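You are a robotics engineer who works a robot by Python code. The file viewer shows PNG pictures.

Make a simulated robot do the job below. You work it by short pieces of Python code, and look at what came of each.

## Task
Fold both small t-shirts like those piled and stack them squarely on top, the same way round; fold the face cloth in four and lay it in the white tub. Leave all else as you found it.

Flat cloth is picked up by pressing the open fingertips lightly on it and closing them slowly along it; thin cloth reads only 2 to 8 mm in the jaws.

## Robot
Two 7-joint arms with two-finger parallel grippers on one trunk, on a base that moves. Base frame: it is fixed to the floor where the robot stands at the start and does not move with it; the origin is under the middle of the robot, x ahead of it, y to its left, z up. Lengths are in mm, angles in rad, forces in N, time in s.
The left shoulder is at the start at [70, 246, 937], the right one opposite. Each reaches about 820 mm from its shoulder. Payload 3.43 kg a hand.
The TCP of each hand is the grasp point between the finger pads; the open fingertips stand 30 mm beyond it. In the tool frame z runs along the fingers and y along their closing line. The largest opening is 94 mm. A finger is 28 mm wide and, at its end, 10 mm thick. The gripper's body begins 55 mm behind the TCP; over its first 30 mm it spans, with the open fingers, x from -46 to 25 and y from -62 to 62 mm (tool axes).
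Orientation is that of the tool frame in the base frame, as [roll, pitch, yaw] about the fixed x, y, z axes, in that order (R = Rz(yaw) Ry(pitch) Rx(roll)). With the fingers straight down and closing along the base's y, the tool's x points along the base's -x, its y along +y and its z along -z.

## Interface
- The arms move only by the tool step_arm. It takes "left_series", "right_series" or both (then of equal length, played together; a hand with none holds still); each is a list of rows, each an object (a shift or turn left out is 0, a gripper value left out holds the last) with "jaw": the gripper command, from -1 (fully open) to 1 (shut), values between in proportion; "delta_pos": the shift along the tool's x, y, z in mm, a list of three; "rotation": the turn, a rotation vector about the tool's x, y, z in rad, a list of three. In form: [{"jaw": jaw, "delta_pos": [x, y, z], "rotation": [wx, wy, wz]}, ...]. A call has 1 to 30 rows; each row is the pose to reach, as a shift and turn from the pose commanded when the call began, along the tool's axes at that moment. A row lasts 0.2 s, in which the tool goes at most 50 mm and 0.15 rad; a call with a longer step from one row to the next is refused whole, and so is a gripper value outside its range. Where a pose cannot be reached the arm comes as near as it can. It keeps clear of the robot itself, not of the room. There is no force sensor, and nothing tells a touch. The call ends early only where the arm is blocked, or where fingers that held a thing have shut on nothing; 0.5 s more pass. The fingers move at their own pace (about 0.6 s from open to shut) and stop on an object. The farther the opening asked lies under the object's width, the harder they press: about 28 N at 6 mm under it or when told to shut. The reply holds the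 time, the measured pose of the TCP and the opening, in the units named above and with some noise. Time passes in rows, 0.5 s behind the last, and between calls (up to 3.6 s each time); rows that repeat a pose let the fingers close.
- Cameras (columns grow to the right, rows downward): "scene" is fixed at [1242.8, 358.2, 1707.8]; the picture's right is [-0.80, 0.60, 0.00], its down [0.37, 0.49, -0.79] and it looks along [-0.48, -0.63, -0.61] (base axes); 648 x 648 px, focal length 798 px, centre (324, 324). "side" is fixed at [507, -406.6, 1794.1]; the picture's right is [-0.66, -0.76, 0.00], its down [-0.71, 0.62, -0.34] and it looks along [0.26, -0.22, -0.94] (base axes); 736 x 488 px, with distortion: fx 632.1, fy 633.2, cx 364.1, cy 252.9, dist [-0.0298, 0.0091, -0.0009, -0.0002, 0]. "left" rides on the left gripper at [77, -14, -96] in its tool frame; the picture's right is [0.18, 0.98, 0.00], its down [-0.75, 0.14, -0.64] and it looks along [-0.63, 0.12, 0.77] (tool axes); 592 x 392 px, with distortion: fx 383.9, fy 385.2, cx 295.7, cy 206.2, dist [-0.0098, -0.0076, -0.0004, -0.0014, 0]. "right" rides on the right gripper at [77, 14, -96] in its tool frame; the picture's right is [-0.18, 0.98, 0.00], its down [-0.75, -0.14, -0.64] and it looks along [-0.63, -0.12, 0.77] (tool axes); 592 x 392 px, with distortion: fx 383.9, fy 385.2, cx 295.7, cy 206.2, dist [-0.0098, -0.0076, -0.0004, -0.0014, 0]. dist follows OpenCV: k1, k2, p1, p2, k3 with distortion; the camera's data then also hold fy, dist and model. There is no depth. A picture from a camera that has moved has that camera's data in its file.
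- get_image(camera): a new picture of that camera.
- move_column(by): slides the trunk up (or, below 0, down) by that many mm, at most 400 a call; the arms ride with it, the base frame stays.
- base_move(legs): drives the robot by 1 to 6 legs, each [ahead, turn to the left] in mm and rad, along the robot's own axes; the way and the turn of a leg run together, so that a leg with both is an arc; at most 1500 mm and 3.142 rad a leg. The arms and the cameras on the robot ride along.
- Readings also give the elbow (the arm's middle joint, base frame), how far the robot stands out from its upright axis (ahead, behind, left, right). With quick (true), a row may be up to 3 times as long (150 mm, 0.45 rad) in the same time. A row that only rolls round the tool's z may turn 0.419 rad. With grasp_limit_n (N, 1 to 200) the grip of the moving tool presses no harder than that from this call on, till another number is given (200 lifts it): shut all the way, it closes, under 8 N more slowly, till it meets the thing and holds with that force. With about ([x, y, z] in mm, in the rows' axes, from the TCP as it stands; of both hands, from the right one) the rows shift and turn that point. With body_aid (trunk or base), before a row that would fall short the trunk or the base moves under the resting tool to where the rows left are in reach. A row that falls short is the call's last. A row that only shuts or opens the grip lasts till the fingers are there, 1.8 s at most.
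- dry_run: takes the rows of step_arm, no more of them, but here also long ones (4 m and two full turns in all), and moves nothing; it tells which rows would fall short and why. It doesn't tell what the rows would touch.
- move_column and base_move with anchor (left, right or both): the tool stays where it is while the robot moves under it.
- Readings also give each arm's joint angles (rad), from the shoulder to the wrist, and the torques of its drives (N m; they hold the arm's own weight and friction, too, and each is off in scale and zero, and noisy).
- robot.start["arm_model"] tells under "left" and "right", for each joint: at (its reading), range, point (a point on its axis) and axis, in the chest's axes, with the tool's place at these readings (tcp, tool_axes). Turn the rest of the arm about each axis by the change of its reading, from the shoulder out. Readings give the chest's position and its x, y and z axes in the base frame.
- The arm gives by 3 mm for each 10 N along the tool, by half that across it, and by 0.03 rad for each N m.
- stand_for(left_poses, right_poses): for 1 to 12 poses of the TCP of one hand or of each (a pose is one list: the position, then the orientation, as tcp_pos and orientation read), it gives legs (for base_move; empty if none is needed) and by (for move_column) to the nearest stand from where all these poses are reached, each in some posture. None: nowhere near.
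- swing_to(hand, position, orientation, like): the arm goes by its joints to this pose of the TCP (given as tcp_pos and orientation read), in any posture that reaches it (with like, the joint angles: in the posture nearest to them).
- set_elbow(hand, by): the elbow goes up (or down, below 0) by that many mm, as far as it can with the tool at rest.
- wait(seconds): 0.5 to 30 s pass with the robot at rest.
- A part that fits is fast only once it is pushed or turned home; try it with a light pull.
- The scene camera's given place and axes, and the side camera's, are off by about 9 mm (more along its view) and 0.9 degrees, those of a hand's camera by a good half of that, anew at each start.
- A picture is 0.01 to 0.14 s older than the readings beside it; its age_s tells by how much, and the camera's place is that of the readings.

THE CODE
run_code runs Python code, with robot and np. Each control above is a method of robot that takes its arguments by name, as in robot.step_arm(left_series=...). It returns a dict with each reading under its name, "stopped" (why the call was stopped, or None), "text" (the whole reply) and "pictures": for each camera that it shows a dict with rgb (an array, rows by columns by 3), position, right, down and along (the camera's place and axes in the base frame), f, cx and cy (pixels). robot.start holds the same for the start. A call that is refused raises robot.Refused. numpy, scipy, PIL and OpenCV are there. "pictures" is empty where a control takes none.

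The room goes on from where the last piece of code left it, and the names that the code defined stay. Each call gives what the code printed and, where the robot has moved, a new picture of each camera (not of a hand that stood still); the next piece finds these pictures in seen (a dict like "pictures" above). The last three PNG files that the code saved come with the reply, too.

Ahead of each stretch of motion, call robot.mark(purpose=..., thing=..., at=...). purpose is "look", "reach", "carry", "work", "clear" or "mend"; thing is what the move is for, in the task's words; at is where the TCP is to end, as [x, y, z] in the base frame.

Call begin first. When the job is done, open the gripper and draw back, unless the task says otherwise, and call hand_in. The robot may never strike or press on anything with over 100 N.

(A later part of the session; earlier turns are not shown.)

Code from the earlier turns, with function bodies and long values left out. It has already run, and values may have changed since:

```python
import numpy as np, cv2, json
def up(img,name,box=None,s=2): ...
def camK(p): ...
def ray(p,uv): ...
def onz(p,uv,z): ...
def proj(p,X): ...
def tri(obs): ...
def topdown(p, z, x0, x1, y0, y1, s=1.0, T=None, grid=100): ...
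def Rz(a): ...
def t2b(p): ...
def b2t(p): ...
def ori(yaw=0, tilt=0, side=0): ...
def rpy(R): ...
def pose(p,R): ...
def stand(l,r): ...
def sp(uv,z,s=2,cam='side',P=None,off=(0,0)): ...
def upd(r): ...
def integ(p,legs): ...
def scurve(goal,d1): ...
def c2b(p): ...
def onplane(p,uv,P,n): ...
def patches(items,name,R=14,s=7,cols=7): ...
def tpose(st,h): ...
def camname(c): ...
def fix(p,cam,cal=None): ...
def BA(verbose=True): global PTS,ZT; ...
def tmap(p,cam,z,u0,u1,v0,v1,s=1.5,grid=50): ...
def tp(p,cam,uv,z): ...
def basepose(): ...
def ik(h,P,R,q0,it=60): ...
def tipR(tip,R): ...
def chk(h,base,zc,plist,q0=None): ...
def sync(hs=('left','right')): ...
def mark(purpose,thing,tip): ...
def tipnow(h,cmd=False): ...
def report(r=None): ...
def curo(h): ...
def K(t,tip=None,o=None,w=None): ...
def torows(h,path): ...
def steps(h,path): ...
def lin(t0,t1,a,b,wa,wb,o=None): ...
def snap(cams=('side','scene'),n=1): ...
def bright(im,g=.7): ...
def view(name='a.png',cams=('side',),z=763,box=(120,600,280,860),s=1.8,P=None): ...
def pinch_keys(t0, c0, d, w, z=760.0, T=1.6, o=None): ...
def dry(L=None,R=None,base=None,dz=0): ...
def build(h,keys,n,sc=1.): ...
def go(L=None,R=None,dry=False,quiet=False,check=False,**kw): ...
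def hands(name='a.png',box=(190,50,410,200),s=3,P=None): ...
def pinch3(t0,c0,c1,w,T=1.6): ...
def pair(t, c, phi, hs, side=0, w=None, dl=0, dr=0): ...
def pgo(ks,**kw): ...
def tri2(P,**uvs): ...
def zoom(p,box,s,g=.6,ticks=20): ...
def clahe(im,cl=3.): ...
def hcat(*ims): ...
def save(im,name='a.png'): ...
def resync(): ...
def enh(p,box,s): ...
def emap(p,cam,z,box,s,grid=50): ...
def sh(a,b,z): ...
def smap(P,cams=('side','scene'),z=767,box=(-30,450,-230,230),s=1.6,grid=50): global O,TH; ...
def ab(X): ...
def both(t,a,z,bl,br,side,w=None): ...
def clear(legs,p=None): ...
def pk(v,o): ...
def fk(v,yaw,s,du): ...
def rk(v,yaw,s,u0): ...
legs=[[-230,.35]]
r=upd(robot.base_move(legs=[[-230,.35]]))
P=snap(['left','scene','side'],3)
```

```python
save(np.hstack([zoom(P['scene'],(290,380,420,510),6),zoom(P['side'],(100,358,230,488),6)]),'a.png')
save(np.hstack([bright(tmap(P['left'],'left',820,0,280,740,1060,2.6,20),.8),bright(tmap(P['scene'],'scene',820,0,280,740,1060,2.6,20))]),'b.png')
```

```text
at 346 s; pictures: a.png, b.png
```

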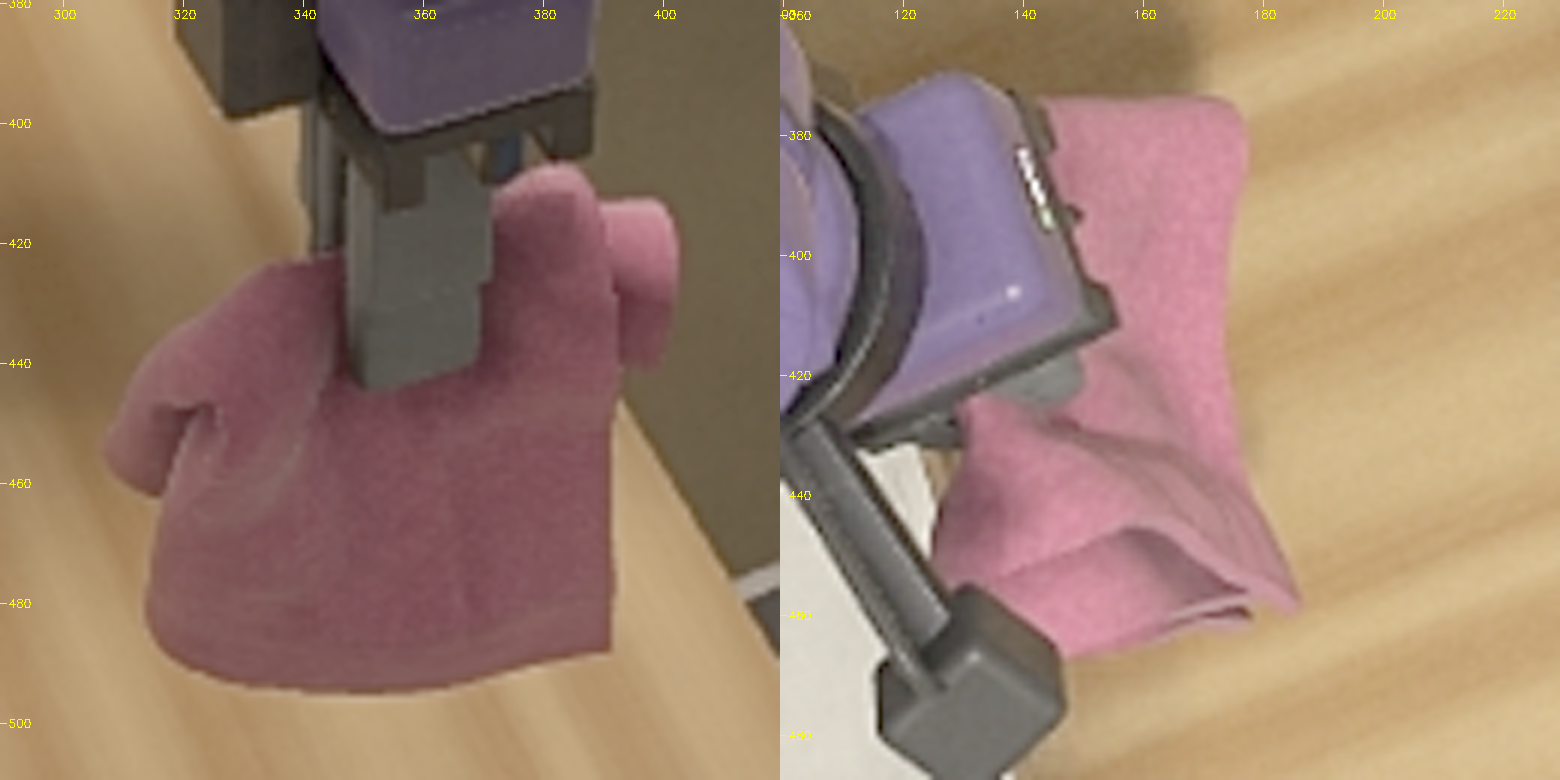

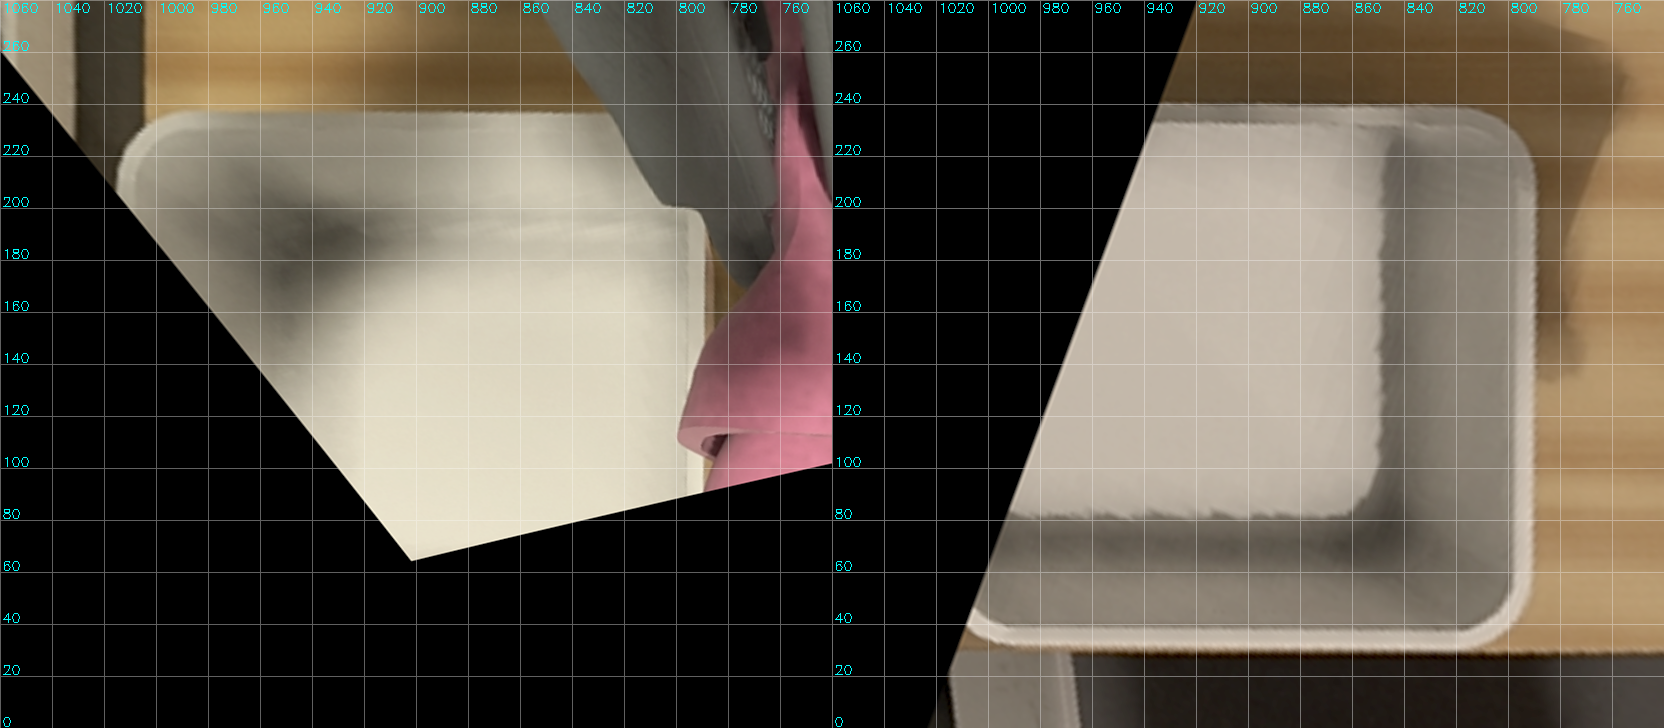

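```python
pts=[(.6,130,762,955,0),(1.2,134,804,951,-2),(1.7,135,829,921,-4),(2.2,135,846,886,-5),(2.6,135,863,868,-7),(3.1,135,886,852,-10),(3.6,135,908,828,-11),(4.1,135,925,801,-10),(4.6,135,932,780,-8)]
r=go([K(t,(u,v,z),(0,0,a),0) for t,u,v,z,a in pts],None,check=True)
P=snap(['left','scene','side'],3)
save(np.hstack([zoom(P['scene'],(290,500,510,648),4),cv2.resize(bright(P['left']['rgb']),(894,592))]),'a.png')
```

```text
left tip [134.2 932.1 780.7] cmd [135. 932. 780.] w 11.8 q [ 1.7  1.4  1.2  1.8 -1.  -1.6  0.7] elb [-194. 1006. 1058.]
right tip [257.  171.4 850.4] cmd [257.6 171.4 850. ] w 28.4 q [ 2.2  1.2  0.9  1.8 -0.8 -1.7  0.8] elb [ -19.  -20. 1112.]
base [-261.9  463.     7.4] zc 1057.0 t 350.9
at 351 s; pictures: scene, left, side, a.png
```

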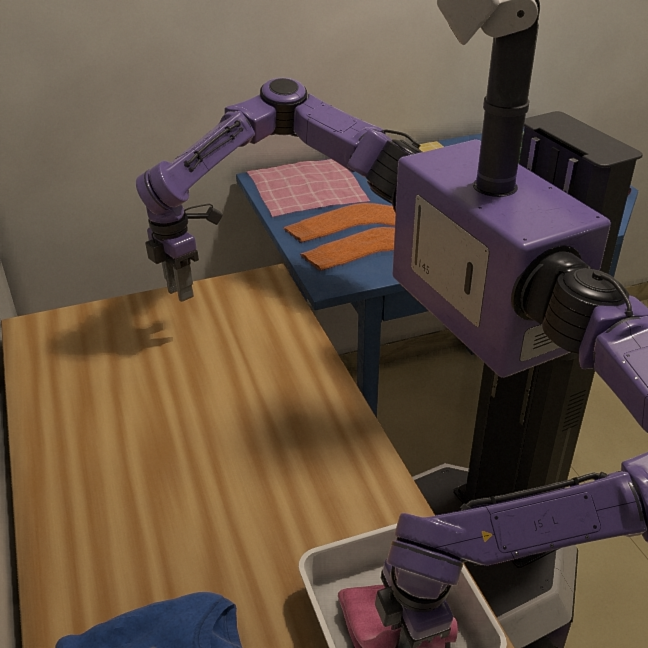

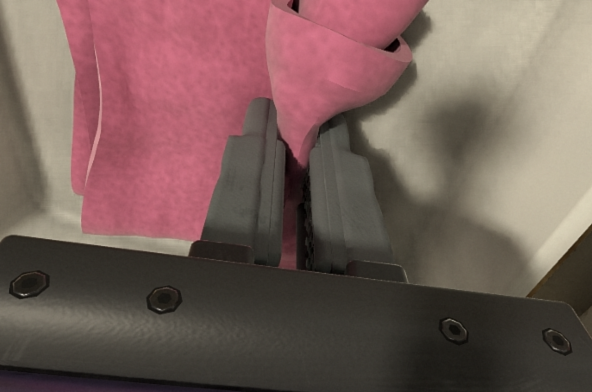

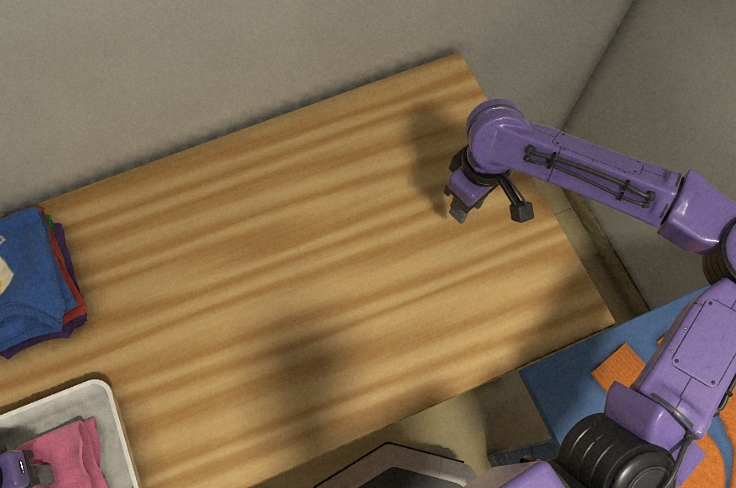

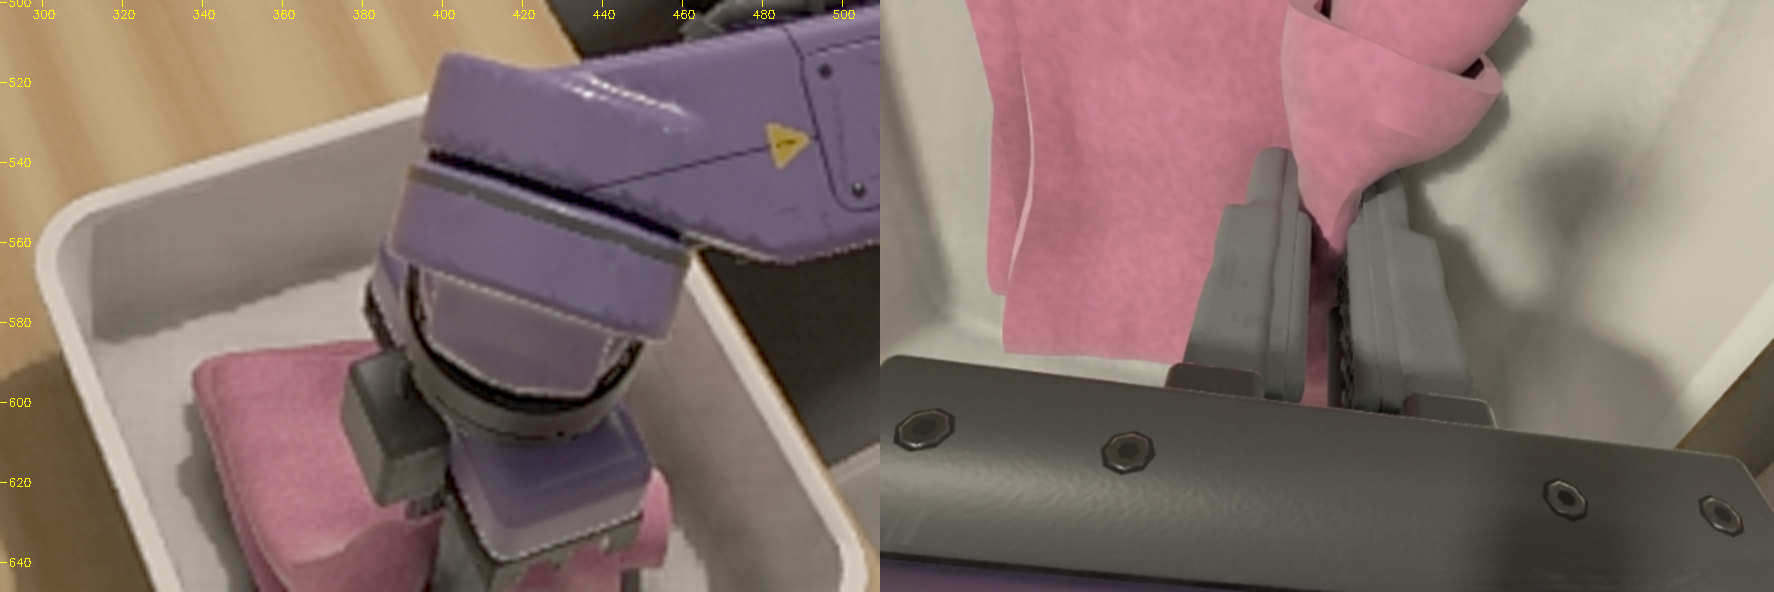

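```python
mark('clear','face cloth',(110,930,930))
L=[K(.2,(135,932,778),(0,0,-8),12),K(.8,(135,948,776),(0,0,-8),46),K(1.0,(135,949,780),(0,0,-8),46),K(1.8,(135,951,830),(0,0,-4),46),K(2.8,(150,925,925),(0,0,0),50)]
r=go(L,None,check=True)
P=snap(['left','scene','side'],3)
save(np.hstack([zoom(P['scene'],(290,500,510,648),4),cv2.resize(bright(P['left']['rgb']),(894,592))]),'a.png')
save(np.hstack([bright(tmap(P[c],c,778,0,280,760,1040,2.2,20)) for c in('left','scene','side')]),'b.png')
```

```text
left tip [149.3 924.8 925.5] cmd [150. 925. 925.] w 49.0 q [ 1.9  1.4  1.4  1.8 -0.7 -2.2  1.1] elb [-172. 1001. 1083.]
right tip [257.1 171.6 850.4] cmd [257.6 171.4 850. ] w 28.4 q [ 2.2  1.2  0.9  1.8 -0.8 -1.7  0.8] elb [ -19.  -20. 1112.]
base [-261.6  463.2    7.4] zc 1056.8 t 354.4
at 354 s; pictures: scene, left, side, a.png, b.png
```

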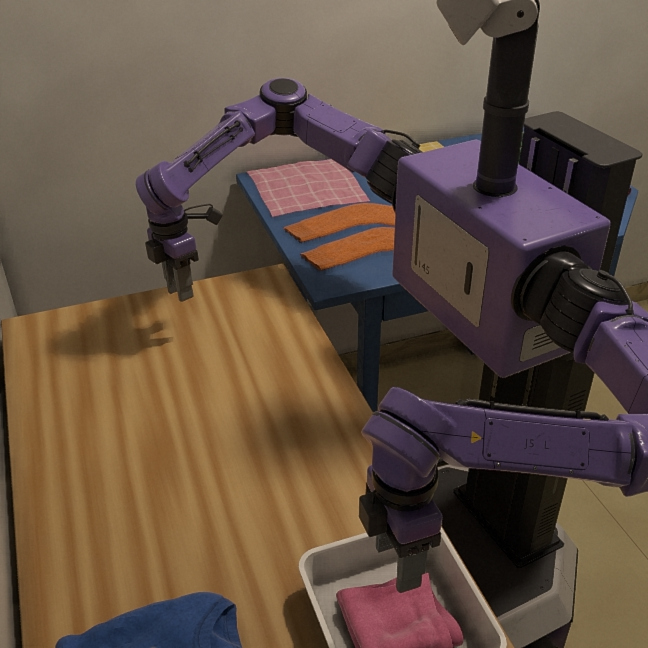

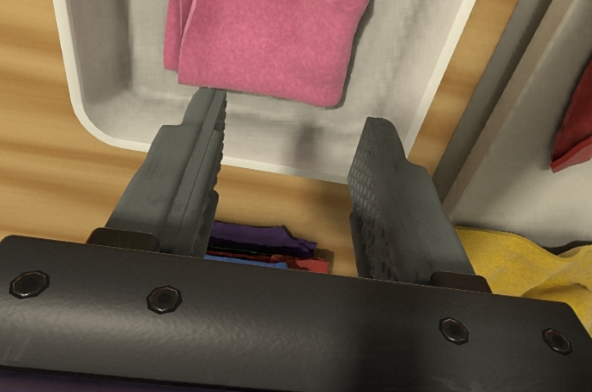

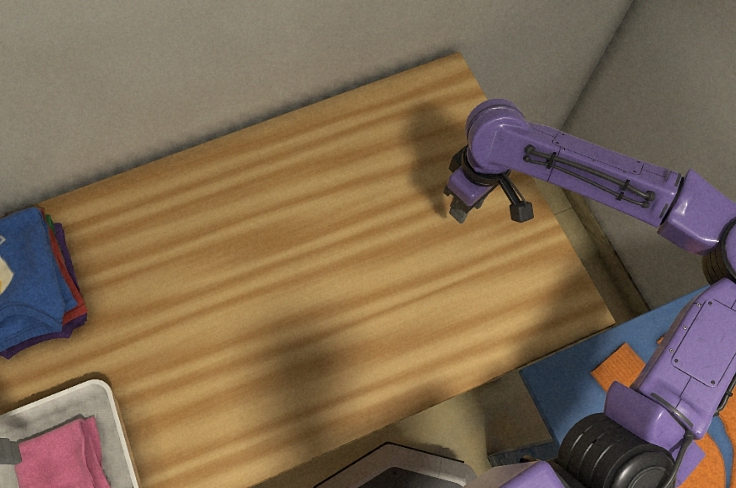

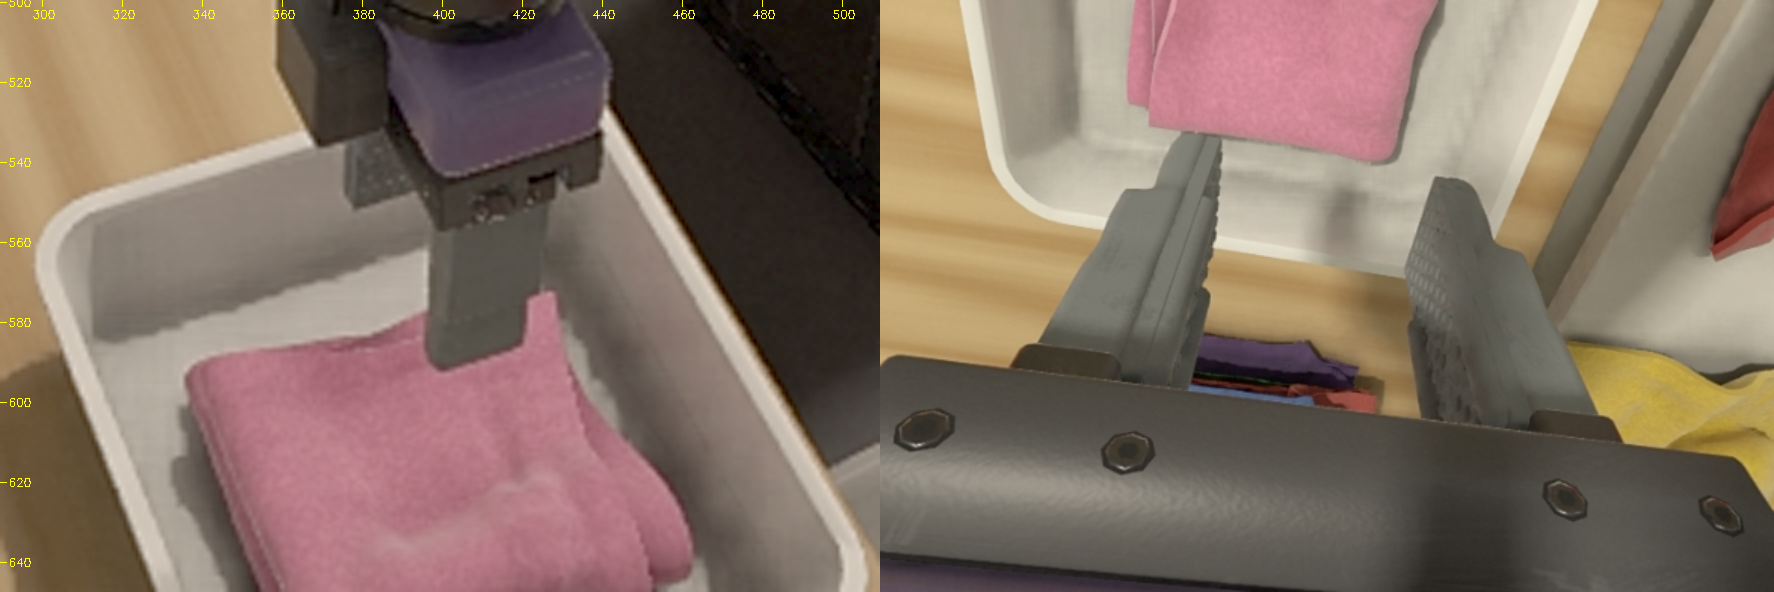

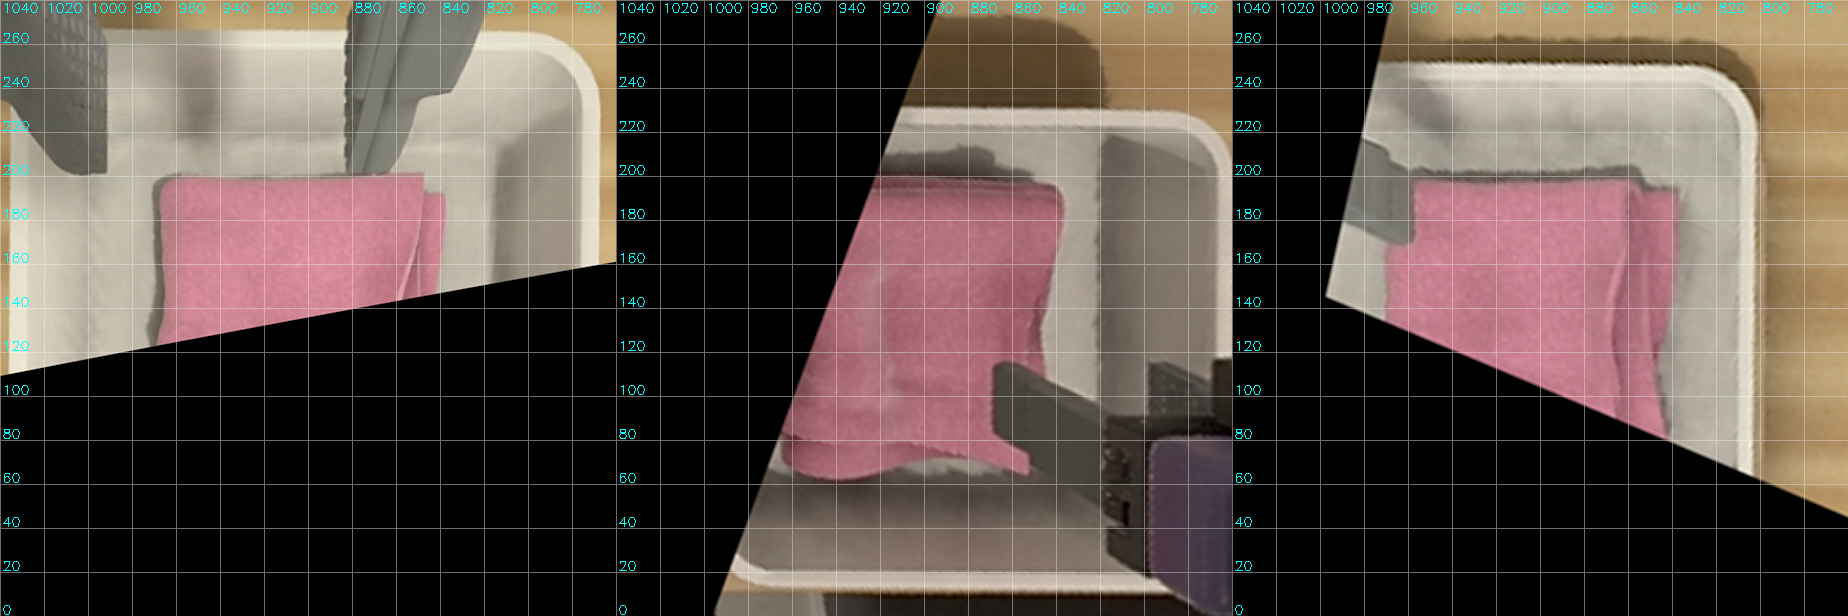

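```python
mark('clear','face cloth',(110,720,980))
r=go([K(1.8,(110,720,980),(5,10,0),80)],[K(1.8,(150,200,940),(18,5,0),80)],check=True)
P=snap(['left','scene','side'],3)
save(np.hstack([zoom(P['scene'],(290,500,510,648),4),zoom(P['side'],(0,190,200,488),2)[:592]]),'a.png')
save(np.hstack([bright(tmap(P[c],c,840,290,600,760,1040,2.0,20)) for c in('left','scene','side')]),'b.png')
```

```text
left tip [109.4 720.4 979.9] cmd [110. 720. 980.] w 79.9 q [ 2.1  1.1  1.5  2.2 -0.6 -2.   1.8] elb [-126.  981. 1131.]
right tip [149.7 200.3 940.4] cmd [150. 200. 940.] w 80.4 q [ 2.6  1.5  0.9  2.3 -0.6 -2.1  1.3] elb [ -85.  -51. 1084.]
base [-261.5  463.3    7.4] zc 1057.4 t 356.7
at 357 s; pictures: scene, right, left, side, a.png, b.png
```

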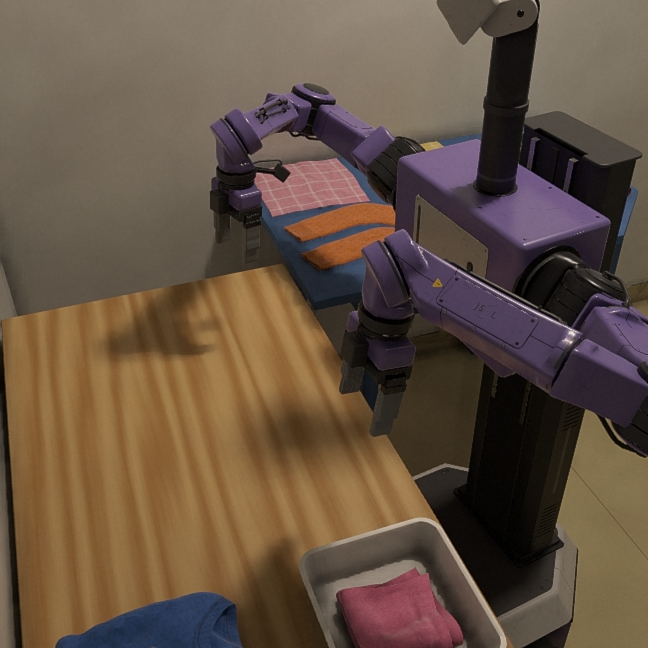

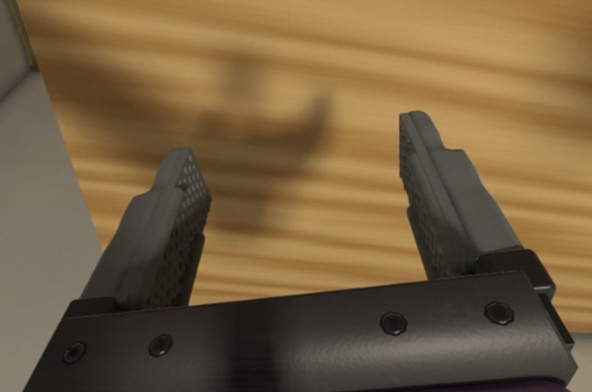

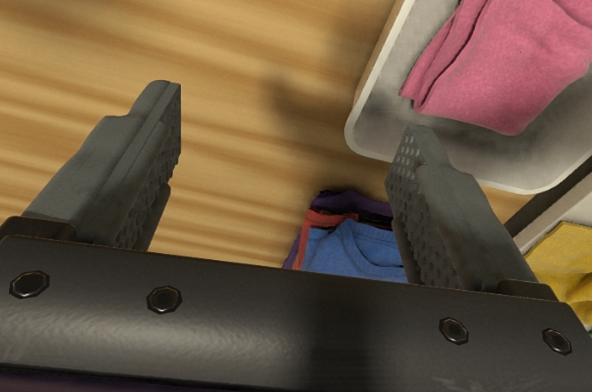

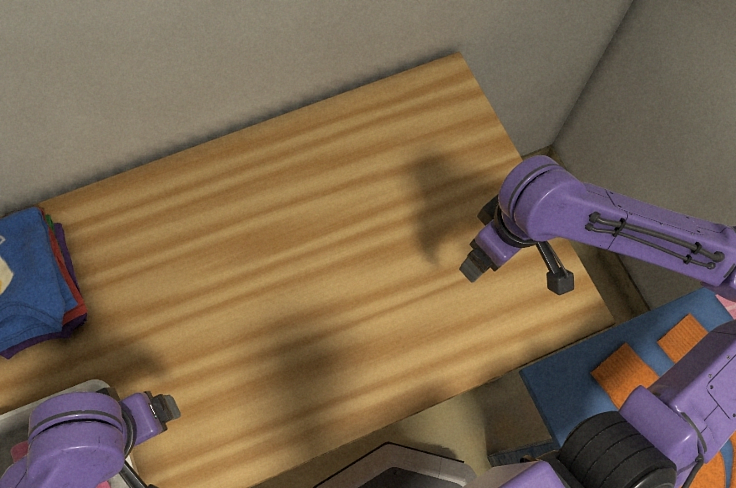

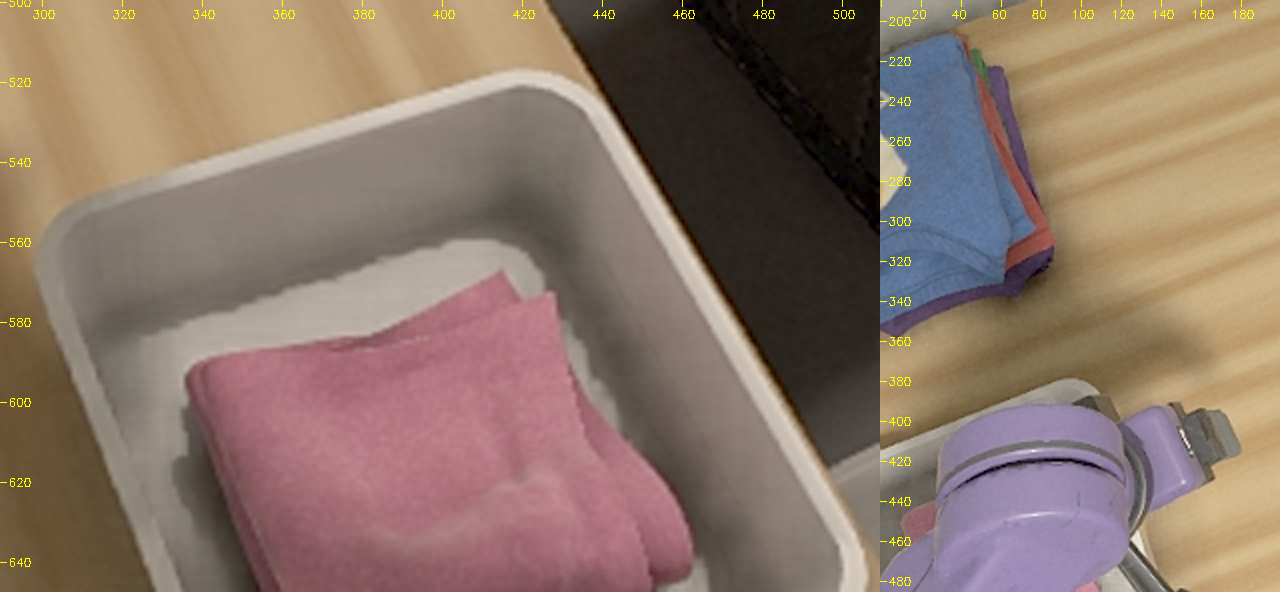

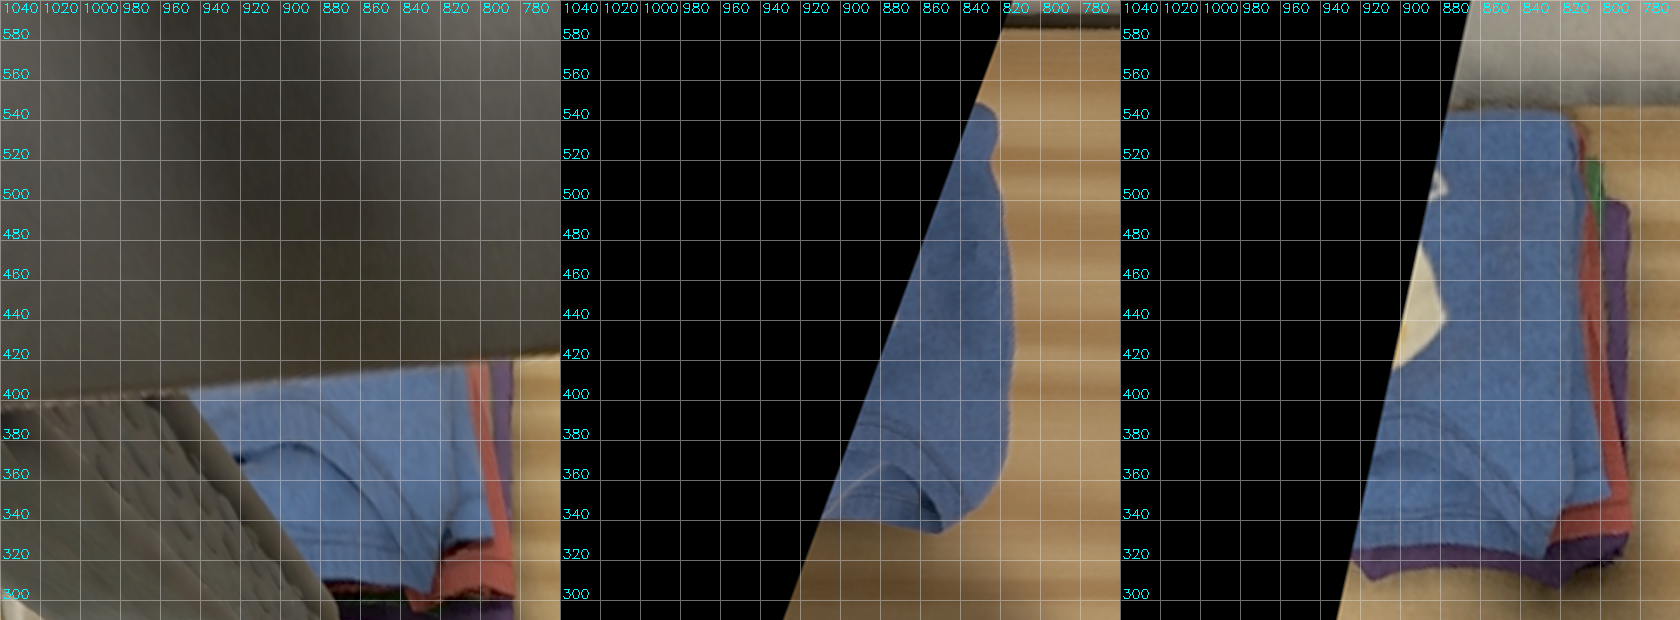

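Request:
hand_in()

```text
Handed in.
```

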